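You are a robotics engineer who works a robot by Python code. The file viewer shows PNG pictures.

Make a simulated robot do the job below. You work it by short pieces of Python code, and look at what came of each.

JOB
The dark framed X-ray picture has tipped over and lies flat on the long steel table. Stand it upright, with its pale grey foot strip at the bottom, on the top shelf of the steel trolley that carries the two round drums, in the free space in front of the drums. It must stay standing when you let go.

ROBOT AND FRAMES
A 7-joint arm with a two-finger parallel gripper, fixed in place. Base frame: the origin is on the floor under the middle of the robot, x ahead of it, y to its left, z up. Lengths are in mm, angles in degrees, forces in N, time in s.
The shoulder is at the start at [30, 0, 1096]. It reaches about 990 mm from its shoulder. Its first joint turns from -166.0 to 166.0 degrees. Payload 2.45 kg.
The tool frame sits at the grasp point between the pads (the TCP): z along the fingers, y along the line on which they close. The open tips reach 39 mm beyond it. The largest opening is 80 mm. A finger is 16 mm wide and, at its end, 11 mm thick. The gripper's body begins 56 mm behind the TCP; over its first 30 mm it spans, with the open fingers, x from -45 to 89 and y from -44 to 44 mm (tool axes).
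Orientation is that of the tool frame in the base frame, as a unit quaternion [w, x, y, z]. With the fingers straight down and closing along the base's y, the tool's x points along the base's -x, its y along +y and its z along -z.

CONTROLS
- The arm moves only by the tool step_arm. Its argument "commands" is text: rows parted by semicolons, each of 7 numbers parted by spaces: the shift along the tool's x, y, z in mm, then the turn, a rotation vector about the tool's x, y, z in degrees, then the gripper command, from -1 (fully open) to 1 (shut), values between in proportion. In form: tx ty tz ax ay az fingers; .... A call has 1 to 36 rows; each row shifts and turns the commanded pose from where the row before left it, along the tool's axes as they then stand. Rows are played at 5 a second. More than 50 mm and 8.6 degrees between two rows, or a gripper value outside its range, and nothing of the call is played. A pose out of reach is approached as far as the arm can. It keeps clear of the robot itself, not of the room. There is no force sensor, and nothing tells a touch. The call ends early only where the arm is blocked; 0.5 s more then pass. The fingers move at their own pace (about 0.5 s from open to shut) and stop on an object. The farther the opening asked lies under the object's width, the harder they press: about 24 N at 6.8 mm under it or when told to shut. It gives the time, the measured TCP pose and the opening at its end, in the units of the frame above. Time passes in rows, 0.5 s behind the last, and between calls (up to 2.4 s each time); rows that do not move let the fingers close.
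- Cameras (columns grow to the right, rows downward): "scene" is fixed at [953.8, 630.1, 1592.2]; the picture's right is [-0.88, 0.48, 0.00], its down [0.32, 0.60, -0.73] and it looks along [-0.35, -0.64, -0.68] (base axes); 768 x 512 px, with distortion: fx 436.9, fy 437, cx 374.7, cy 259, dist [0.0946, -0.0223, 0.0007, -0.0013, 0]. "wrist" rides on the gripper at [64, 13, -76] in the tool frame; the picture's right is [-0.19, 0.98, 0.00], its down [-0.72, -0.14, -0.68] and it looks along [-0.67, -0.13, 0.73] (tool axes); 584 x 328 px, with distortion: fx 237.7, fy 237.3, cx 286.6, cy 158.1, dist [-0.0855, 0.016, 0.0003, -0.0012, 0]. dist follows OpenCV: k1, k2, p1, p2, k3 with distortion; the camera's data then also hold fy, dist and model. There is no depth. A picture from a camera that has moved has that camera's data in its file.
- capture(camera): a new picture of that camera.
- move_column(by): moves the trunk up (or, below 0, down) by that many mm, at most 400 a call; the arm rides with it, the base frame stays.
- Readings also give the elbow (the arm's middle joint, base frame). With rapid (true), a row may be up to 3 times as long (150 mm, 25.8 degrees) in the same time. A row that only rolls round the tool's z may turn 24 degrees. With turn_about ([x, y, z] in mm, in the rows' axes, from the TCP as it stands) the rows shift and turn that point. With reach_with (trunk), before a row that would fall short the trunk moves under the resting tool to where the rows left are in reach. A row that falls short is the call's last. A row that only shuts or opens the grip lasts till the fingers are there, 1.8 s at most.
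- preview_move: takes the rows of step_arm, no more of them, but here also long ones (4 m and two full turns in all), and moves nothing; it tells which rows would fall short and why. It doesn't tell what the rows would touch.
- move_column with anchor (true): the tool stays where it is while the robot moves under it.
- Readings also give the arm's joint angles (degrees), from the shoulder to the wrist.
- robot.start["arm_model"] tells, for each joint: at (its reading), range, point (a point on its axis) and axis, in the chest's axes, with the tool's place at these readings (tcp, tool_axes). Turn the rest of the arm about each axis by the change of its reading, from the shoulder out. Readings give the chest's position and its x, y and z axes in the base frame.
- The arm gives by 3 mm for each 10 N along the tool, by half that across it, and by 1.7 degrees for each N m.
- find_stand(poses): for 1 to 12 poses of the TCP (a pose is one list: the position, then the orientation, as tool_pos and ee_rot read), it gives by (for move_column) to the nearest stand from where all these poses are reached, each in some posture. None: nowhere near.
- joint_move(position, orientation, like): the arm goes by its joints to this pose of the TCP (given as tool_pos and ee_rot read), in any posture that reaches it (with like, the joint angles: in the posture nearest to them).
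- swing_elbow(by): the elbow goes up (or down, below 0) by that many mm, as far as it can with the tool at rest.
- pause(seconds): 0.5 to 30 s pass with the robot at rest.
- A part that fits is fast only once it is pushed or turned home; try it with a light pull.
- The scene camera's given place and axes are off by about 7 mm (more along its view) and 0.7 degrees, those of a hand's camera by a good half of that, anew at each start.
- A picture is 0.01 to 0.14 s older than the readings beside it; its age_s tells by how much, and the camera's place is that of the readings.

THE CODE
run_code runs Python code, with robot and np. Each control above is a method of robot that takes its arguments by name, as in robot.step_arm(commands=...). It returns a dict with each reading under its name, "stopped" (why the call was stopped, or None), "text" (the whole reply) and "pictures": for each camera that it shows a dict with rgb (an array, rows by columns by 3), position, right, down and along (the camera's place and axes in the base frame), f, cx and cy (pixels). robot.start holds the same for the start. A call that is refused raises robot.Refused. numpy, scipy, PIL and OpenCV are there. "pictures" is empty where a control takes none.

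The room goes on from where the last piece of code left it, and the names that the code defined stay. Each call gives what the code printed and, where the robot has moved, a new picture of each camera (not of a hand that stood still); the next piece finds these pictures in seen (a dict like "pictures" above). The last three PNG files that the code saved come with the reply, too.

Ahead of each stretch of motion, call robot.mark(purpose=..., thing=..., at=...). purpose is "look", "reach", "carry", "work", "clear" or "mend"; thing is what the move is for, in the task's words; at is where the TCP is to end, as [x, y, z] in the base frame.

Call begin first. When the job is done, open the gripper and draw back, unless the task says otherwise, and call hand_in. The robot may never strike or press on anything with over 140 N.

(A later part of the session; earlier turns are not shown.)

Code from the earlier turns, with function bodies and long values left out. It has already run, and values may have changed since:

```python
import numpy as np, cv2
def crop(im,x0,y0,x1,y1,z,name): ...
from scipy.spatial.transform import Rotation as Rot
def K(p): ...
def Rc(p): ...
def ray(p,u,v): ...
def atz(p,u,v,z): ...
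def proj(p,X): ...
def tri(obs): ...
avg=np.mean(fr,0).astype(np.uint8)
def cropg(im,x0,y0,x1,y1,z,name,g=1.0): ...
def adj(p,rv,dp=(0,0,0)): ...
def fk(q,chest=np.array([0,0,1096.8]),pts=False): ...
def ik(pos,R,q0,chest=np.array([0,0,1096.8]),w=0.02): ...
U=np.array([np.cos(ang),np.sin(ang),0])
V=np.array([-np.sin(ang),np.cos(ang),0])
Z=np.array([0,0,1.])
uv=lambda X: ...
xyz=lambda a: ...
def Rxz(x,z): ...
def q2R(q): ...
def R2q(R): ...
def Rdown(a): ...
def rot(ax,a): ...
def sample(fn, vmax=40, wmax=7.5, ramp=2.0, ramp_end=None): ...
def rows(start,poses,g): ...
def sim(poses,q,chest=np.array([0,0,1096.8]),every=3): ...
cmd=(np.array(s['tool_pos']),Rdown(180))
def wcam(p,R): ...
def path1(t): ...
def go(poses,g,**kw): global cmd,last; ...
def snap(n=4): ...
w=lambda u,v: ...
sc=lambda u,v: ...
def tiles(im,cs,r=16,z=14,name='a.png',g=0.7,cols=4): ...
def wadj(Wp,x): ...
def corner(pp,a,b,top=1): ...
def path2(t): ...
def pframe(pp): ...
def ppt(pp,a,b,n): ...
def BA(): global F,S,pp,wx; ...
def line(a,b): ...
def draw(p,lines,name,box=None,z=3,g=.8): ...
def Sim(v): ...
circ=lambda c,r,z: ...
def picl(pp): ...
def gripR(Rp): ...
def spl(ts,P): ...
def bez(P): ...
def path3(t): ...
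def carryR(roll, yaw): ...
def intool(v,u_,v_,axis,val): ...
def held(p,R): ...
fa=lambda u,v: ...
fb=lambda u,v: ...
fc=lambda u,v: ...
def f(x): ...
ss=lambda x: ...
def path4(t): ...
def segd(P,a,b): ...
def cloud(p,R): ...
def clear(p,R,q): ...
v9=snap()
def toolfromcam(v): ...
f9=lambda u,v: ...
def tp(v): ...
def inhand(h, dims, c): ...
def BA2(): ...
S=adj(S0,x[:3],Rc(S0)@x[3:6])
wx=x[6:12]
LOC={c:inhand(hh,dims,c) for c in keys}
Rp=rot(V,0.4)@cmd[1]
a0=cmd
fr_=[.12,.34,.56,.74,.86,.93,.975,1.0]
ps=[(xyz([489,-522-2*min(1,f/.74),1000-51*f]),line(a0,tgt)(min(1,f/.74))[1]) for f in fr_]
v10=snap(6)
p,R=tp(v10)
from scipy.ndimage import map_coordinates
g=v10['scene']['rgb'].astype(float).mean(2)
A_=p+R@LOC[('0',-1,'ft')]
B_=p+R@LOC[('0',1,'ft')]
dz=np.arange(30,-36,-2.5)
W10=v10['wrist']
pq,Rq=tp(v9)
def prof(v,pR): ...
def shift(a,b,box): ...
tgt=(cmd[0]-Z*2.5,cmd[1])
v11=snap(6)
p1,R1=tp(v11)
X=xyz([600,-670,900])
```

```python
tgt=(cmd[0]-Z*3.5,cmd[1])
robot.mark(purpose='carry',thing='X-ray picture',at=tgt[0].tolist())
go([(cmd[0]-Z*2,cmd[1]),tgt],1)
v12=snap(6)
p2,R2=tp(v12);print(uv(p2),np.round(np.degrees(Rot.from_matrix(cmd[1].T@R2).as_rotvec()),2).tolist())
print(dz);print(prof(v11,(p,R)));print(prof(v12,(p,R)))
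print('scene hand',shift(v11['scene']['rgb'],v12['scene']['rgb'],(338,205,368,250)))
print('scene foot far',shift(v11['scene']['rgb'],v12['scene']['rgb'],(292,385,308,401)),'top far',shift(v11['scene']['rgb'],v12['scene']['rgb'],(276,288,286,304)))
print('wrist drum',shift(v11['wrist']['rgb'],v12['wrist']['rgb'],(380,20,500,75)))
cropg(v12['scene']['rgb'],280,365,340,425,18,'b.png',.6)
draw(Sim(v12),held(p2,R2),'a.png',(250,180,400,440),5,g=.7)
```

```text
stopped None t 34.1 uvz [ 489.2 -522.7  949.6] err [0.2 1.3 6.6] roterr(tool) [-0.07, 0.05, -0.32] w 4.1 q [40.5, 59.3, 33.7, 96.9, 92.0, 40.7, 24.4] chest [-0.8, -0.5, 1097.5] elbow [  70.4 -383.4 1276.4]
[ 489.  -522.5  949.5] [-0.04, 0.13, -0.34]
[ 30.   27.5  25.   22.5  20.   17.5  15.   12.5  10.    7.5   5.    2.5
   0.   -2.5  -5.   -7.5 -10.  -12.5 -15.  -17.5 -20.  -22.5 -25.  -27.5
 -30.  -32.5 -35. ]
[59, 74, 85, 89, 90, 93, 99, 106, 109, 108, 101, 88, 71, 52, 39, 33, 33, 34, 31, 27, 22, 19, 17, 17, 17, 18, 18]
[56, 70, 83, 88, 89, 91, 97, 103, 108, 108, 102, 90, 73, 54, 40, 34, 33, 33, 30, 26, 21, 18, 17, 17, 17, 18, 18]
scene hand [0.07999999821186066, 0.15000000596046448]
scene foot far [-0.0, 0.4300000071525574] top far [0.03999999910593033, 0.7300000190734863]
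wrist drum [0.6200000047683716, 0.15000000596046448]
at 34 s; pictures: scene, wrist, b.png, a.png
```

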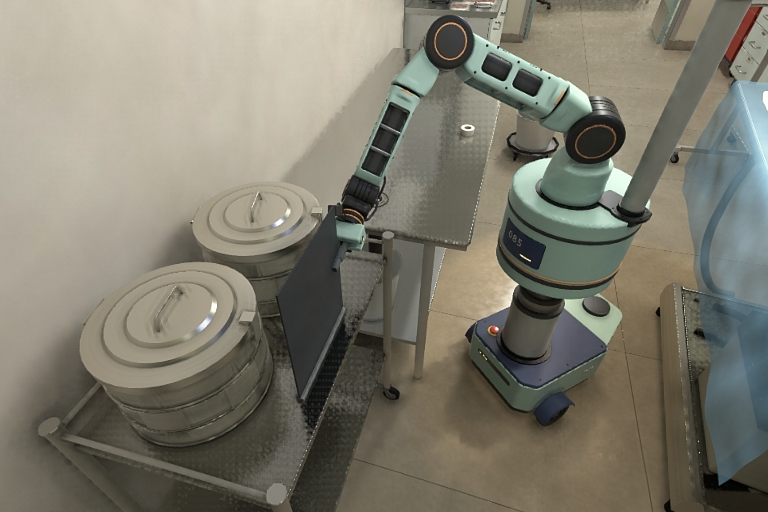

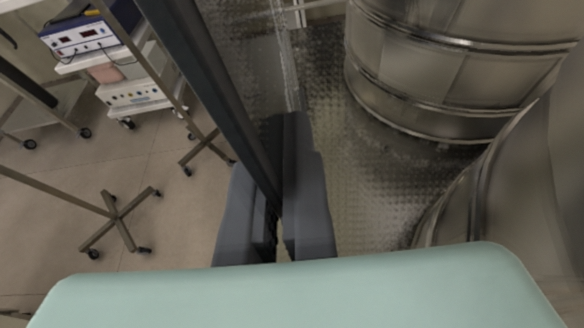

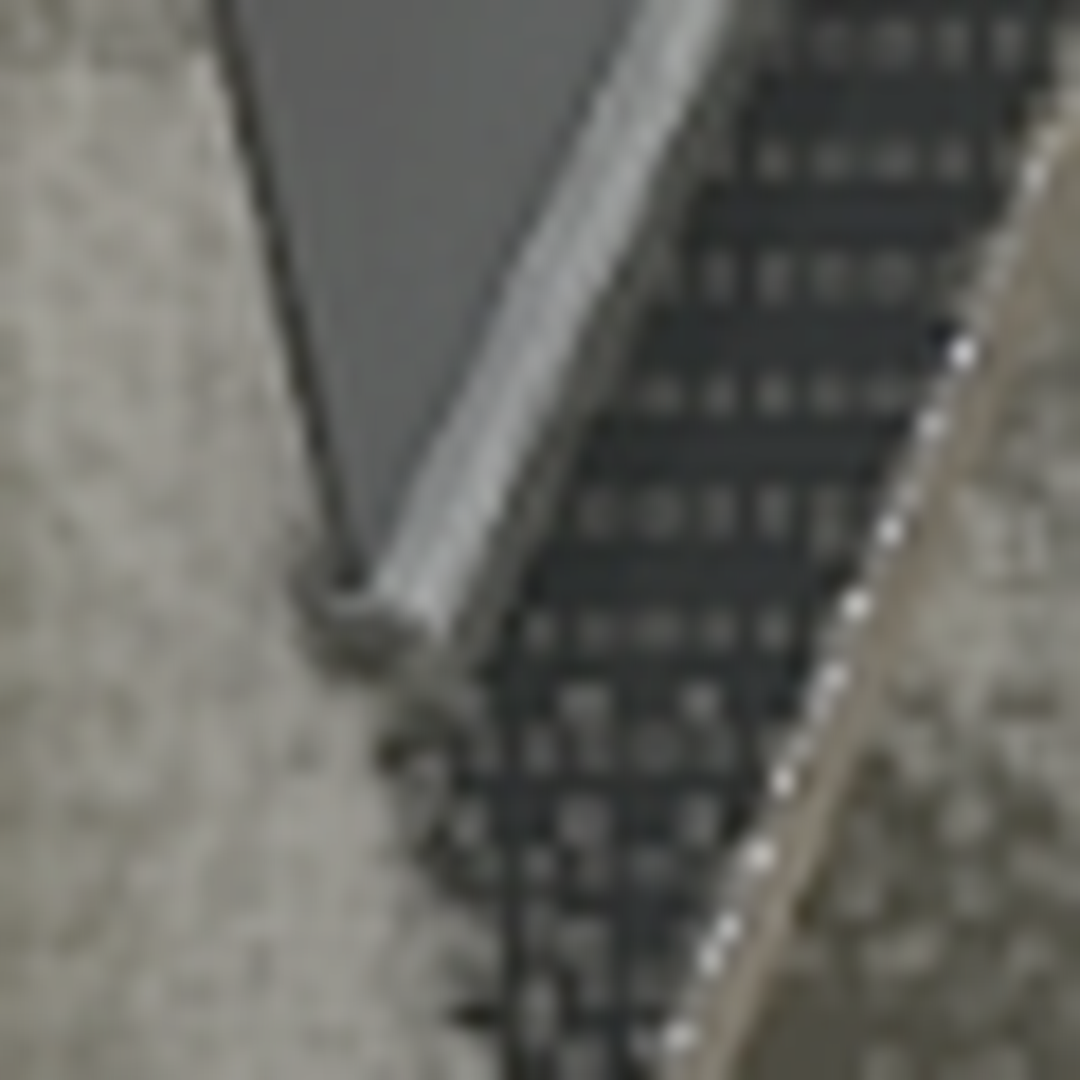

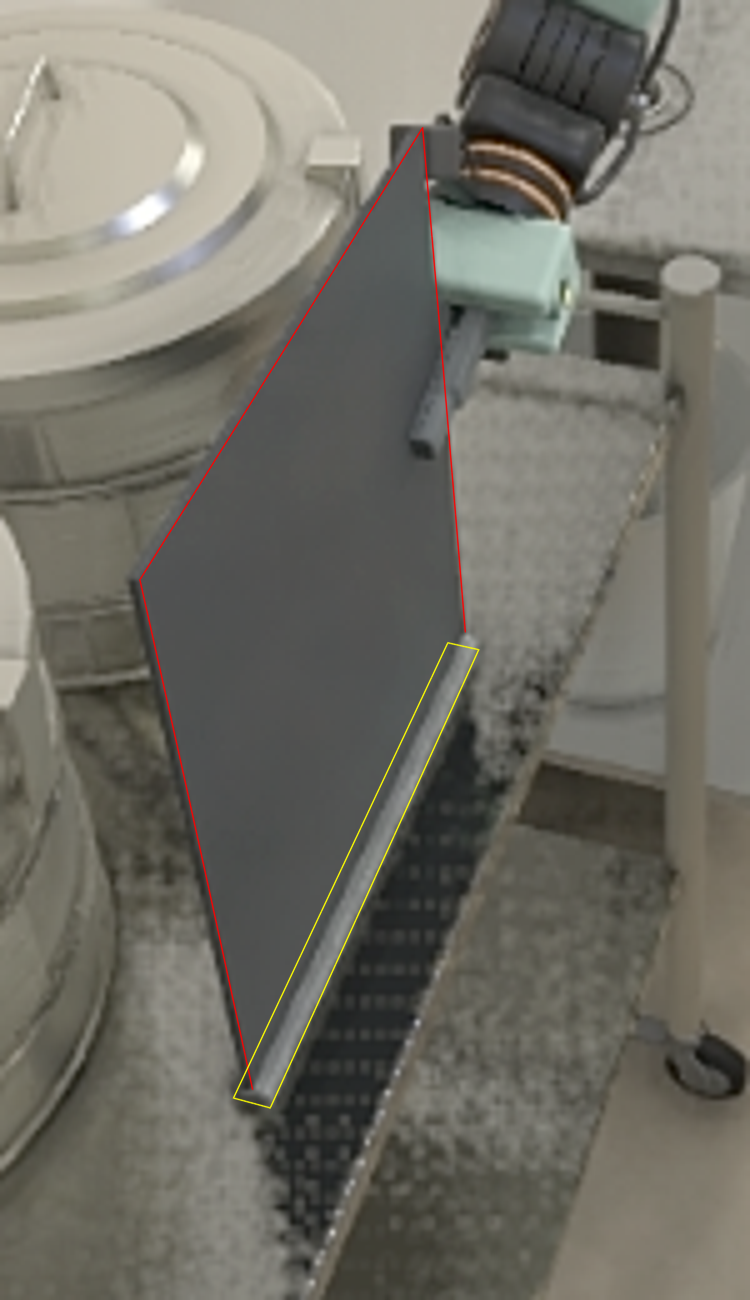

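```python
t1=(cmd[0]+Z*2.5+V*.3,cmd[1]);t2=(cmd[0]+Z*5+V*.6,cmd[1])
robot.mark(purpose='clear',thing='X-ray picture',at=t2[0].tolist())
go([t1,t2,t2,t2,t2],[1,1,1,.55,-0.1])
v13=snap(6)
print('foot far',shift(v12['scene']['rgb'],v13['scene']['rgb'],(292,385,308,401)),'top far',shift(v12['scene']['rgb'],v13['scene']['rgb'],(270,286,286,304)))
draw(Sim(v13),held(p2,R2),'a.png',(250,180,400,440),5,g=.7)
```

```text
stopped None t 35.7 uvz [ 487.4 -521.8  950.6] err [-1.6  1.6  2.6] roterr(tool) [-0.08, -0.1, 0.19] w 44.2 q [40.6, 59.0, 33.7, 97.2, 92.0, 40.6, 25.0] chest [1.1, -0.4, 1095.9] elbow [  71.5 -381.2 1278.6]
foot far [0.8600000143051147, 0.05000000074505806] top far [0.6499999761581421, 0.5899999737739563]
at 36 s; pictures: scene, wrist, a.png
```

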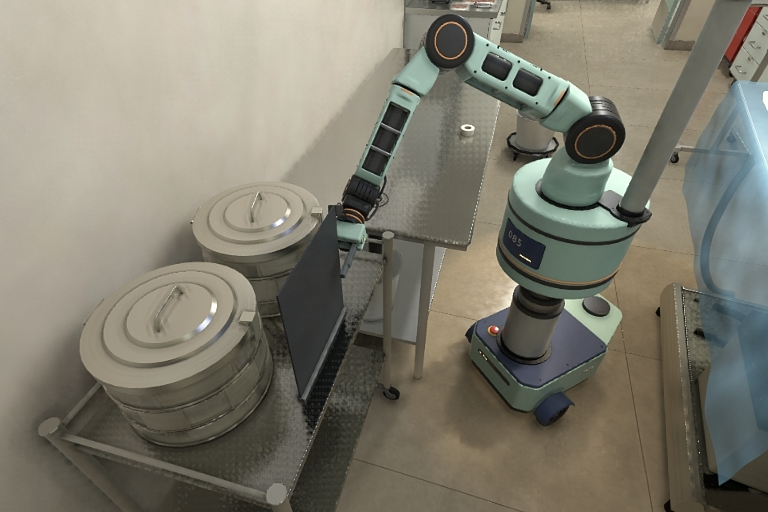

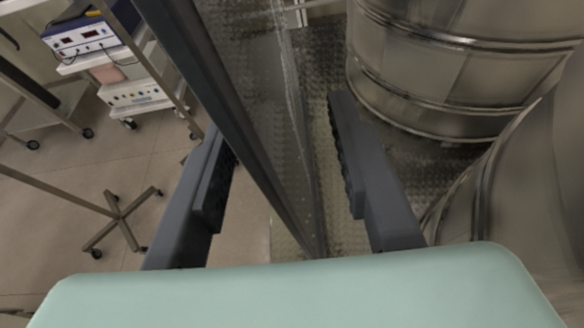

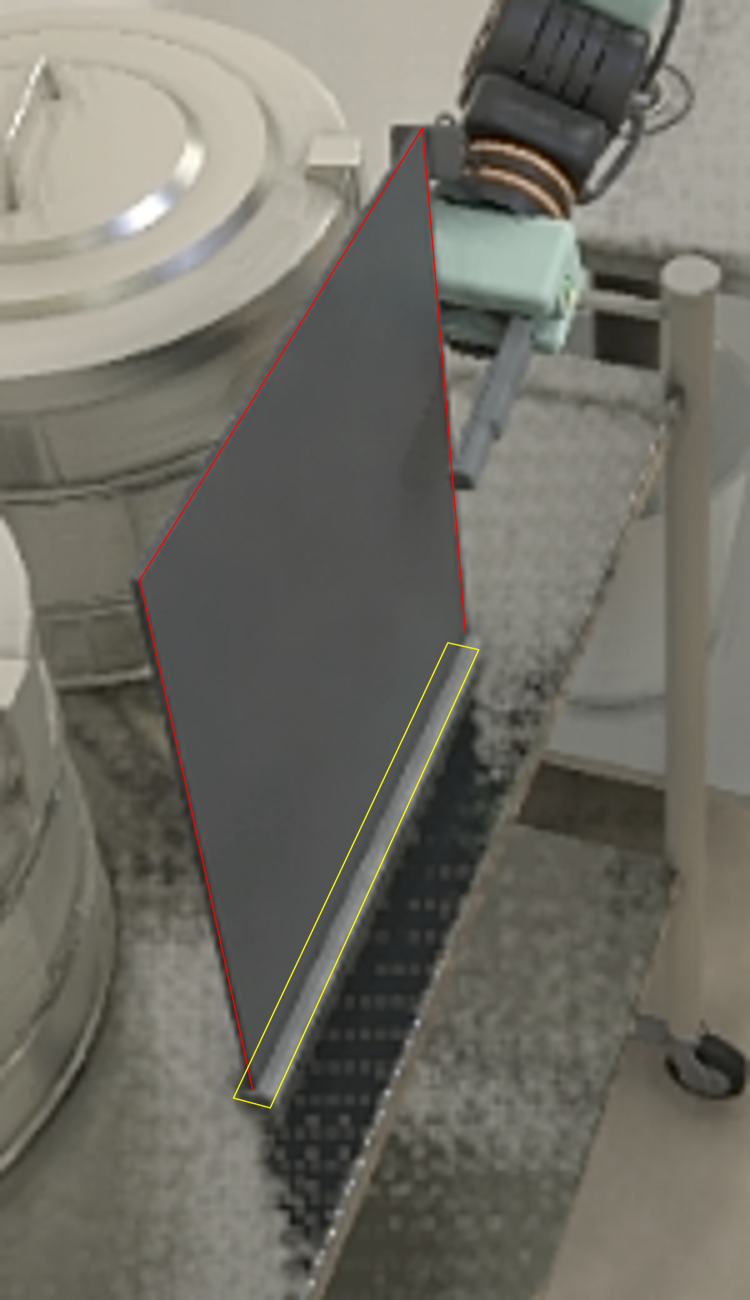

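```python
A=uv(cmd[0]);d=-uv(cmd[1][:,2]);Rw=cmd[1]
bz=bez([A,A+d*70,A+d*120,A+d*165+[0,18,45]])
ps=sample(lambda t:(xyz(bz(t)),Rw),vmax=26,ramp=2.5,ramp_end=2)
gs=np.linspace(-.1,-1,len(ps))
print([uv(p_) for p_,_ in ps]);print(robot.preview_move(commands=rows(cmd,ps,gs))['text'])
robot.mark(purpose='clear',thing='X-ray picture',at=ps[-1][0].tolist())
go(ps,gs)
v14=snap(6)
print('foot far',shift(v13['scene']['rgb'],v14['scene']['rgb'],(292,385,308,401)),'top far',shift(v13['scene']['rgb'],v14['scene']['rgb'],(270,286,286,304)))
for nm,bx in (('roll',(455,118,480,134)),('drum1',(195,180,290,240)),('drum2',(85,265,255,400)),('post',(262,480,292,508))):
    print(nm,shift(avg,v14['scene']['rgb'],bx))
draw(Sim(v14),[],'a.png',(150,100,520,512),3,g=.7)
```

```text
[array([ 484.4, -523.4,  949.3]), array([ 470.4, -523.4,  953.2]), array([ 447.3, -523.2,  959.9]), array([ 424.5, -522.6,  967.7]), array([ 402.4, -521.3,  977.1]), array([ 381.4, -519. ,  988.6]), array([ 362.2, -515.5, 1002.7]), array([ 345. , -510.9, 1018.9]), array([ 333.5, -506.8, 1032.2]), array([ 329.9, -505.4, 1036.8])]
every row is in reach
stopped None t 38.2 uvz [ 329.2 -504.6 1038.6] err [-0.7  0.8  1.8] roterr(tool) [-0.19, -0.05, -0.09] w 80.1 q [57.5, 41.4, 32.4, 113.4, 82.6, 52.2, 31.6] chest [1.0, -0.5, 1095.9] elbow [ -18.7 -312.9 1380.8]
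foot far [-0.11999999731779099, -0.20000000298023224] top far [-0.23999999463558197, -0.05999999865889549]
roll [-0.019999999552965164, 0.009999999776482582]
drum1 [0.029999999329447746, -0.019999999552965164]
drum2 [0.0, -0.009999999776482582]
post [-0.029999999329447746, 0.029999999329447746]
at 38 s; pictures: scene, wrist, a.png
```

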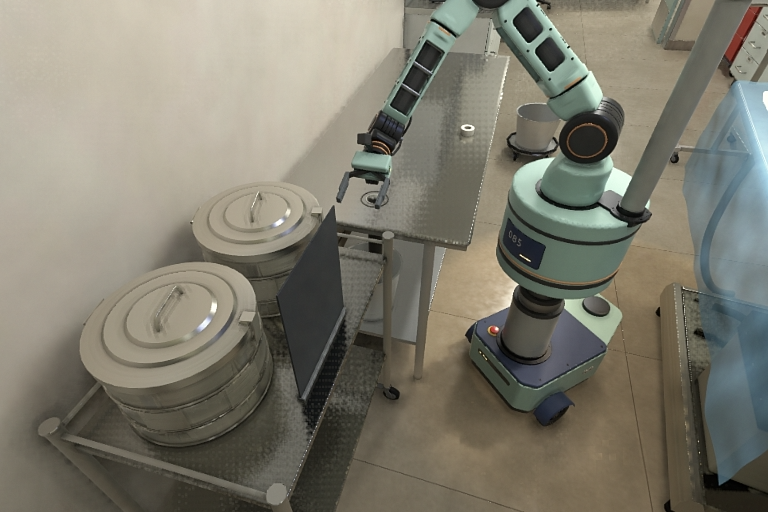

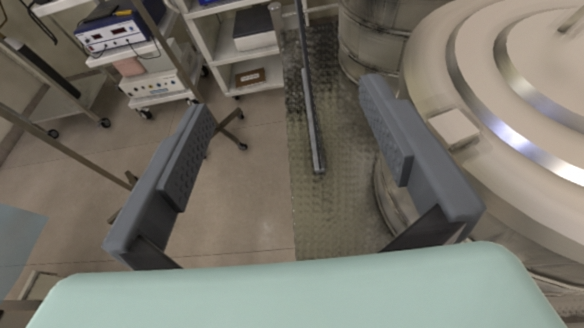

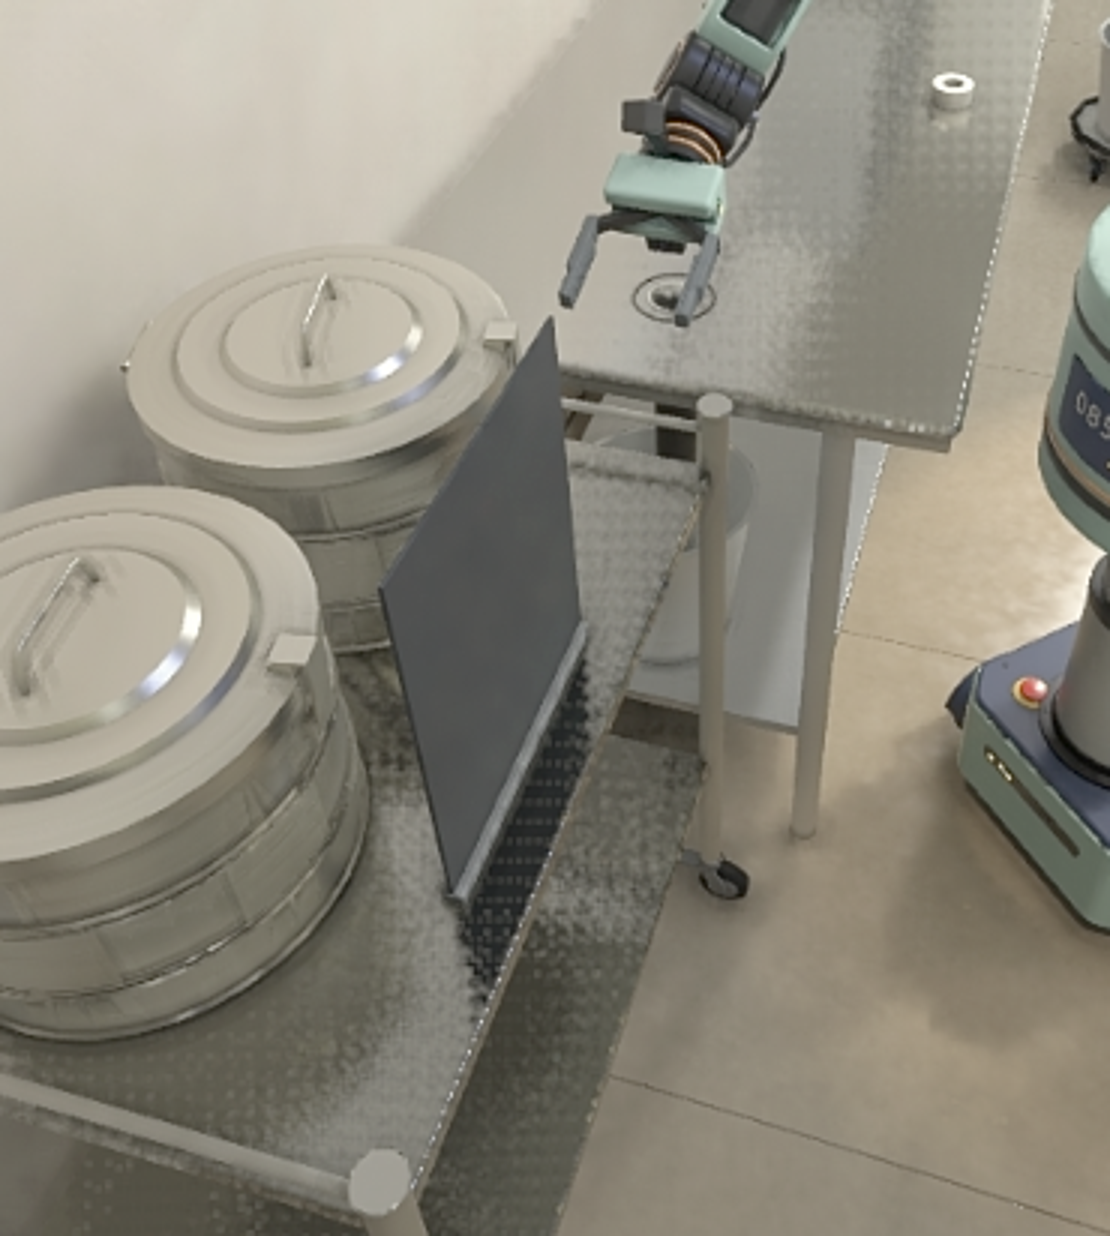

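```python
v15=snap(4)
print('picture shift',shift(v14['scene']['rgb'],v15['scene']['rgb'],(270,205,350,405)))
Wf=wadj(v15['wrist'],wx)
cropg(v15['wrist']['rgb'],250,0,400,200,6,'a.png',.6)
draw(Wf,[([xyz([460,-521,768]),xyz([460,-521,1085])],(255,0,0))],'b.png',(250,0,400,200),6,g=.6)
```

```text
picture shift [-0.0, 0.0]
at 38 s; pictures: a.png, b.png
```

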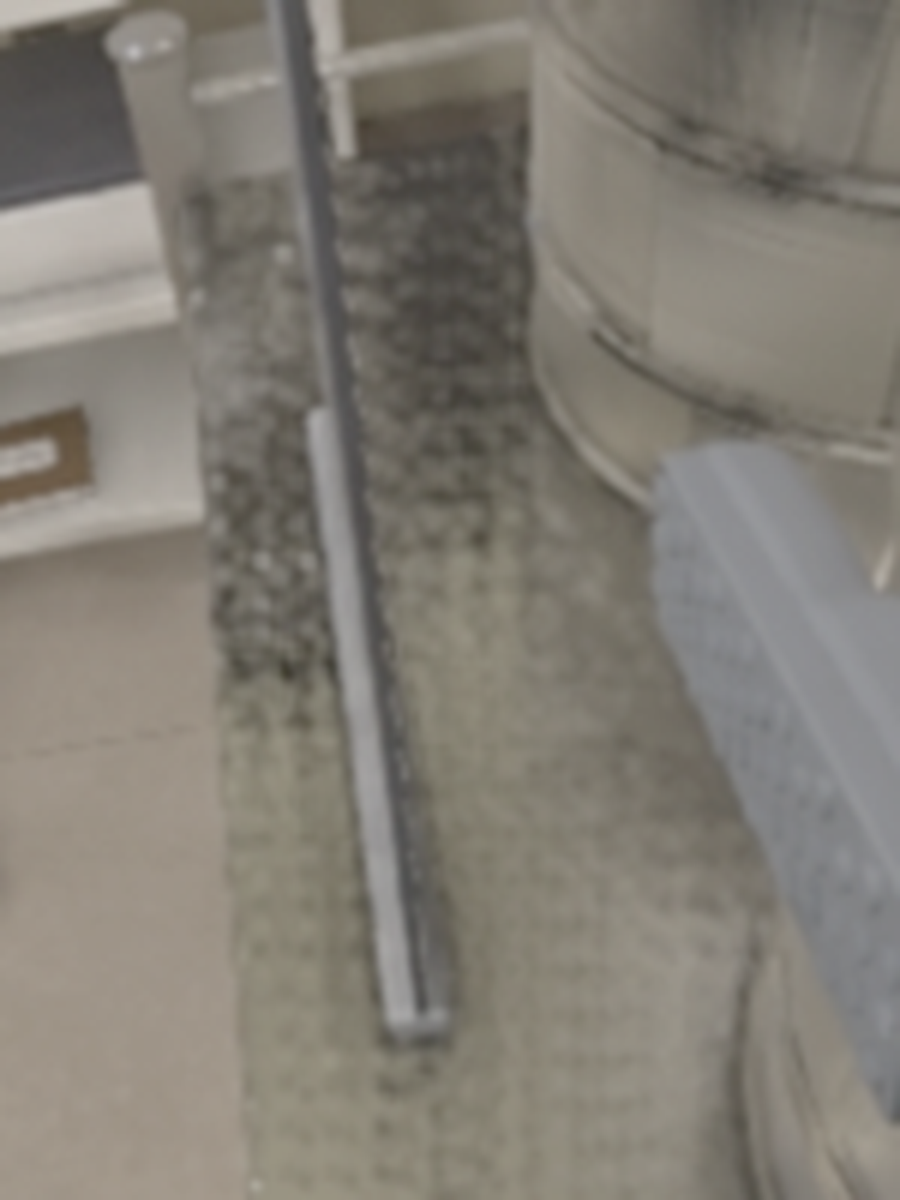

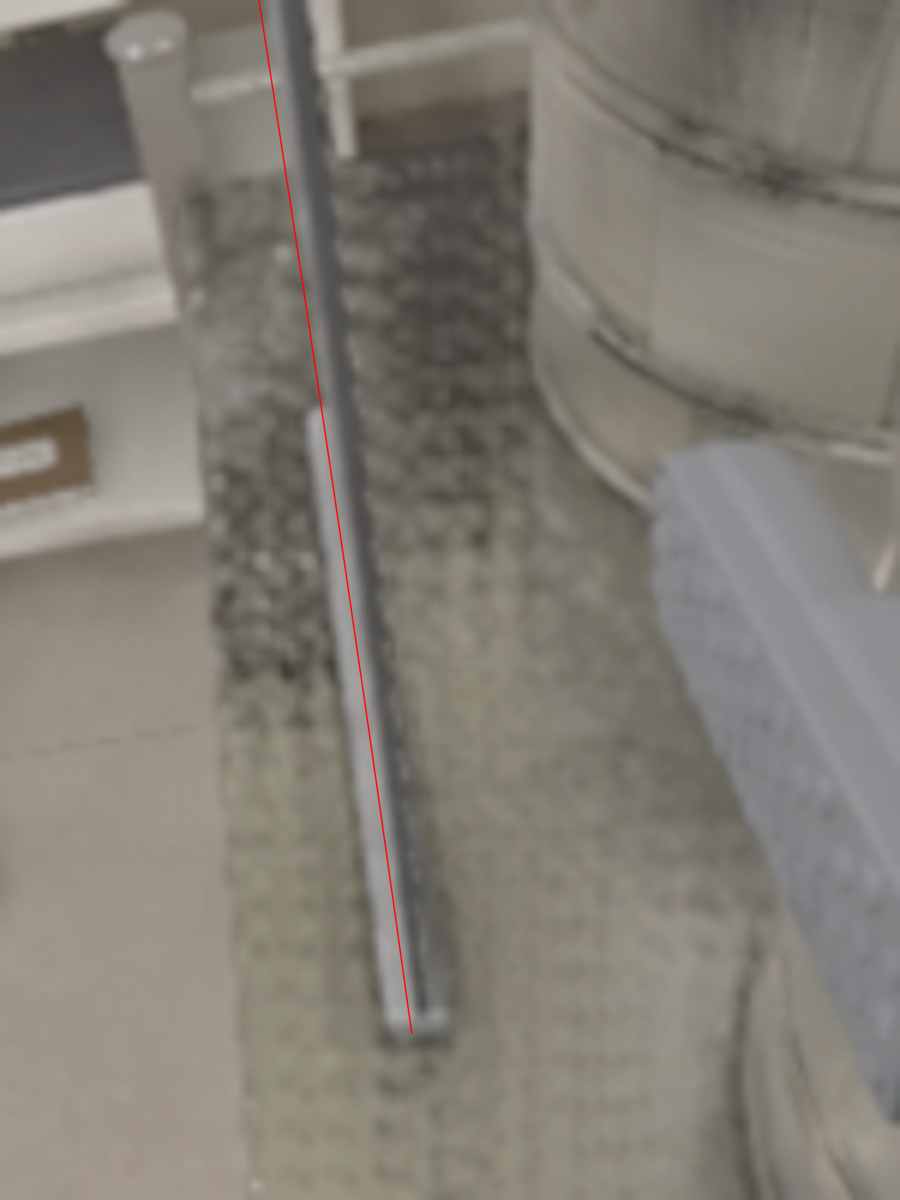

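Request:
hand_in()

```text
Handed in.
```

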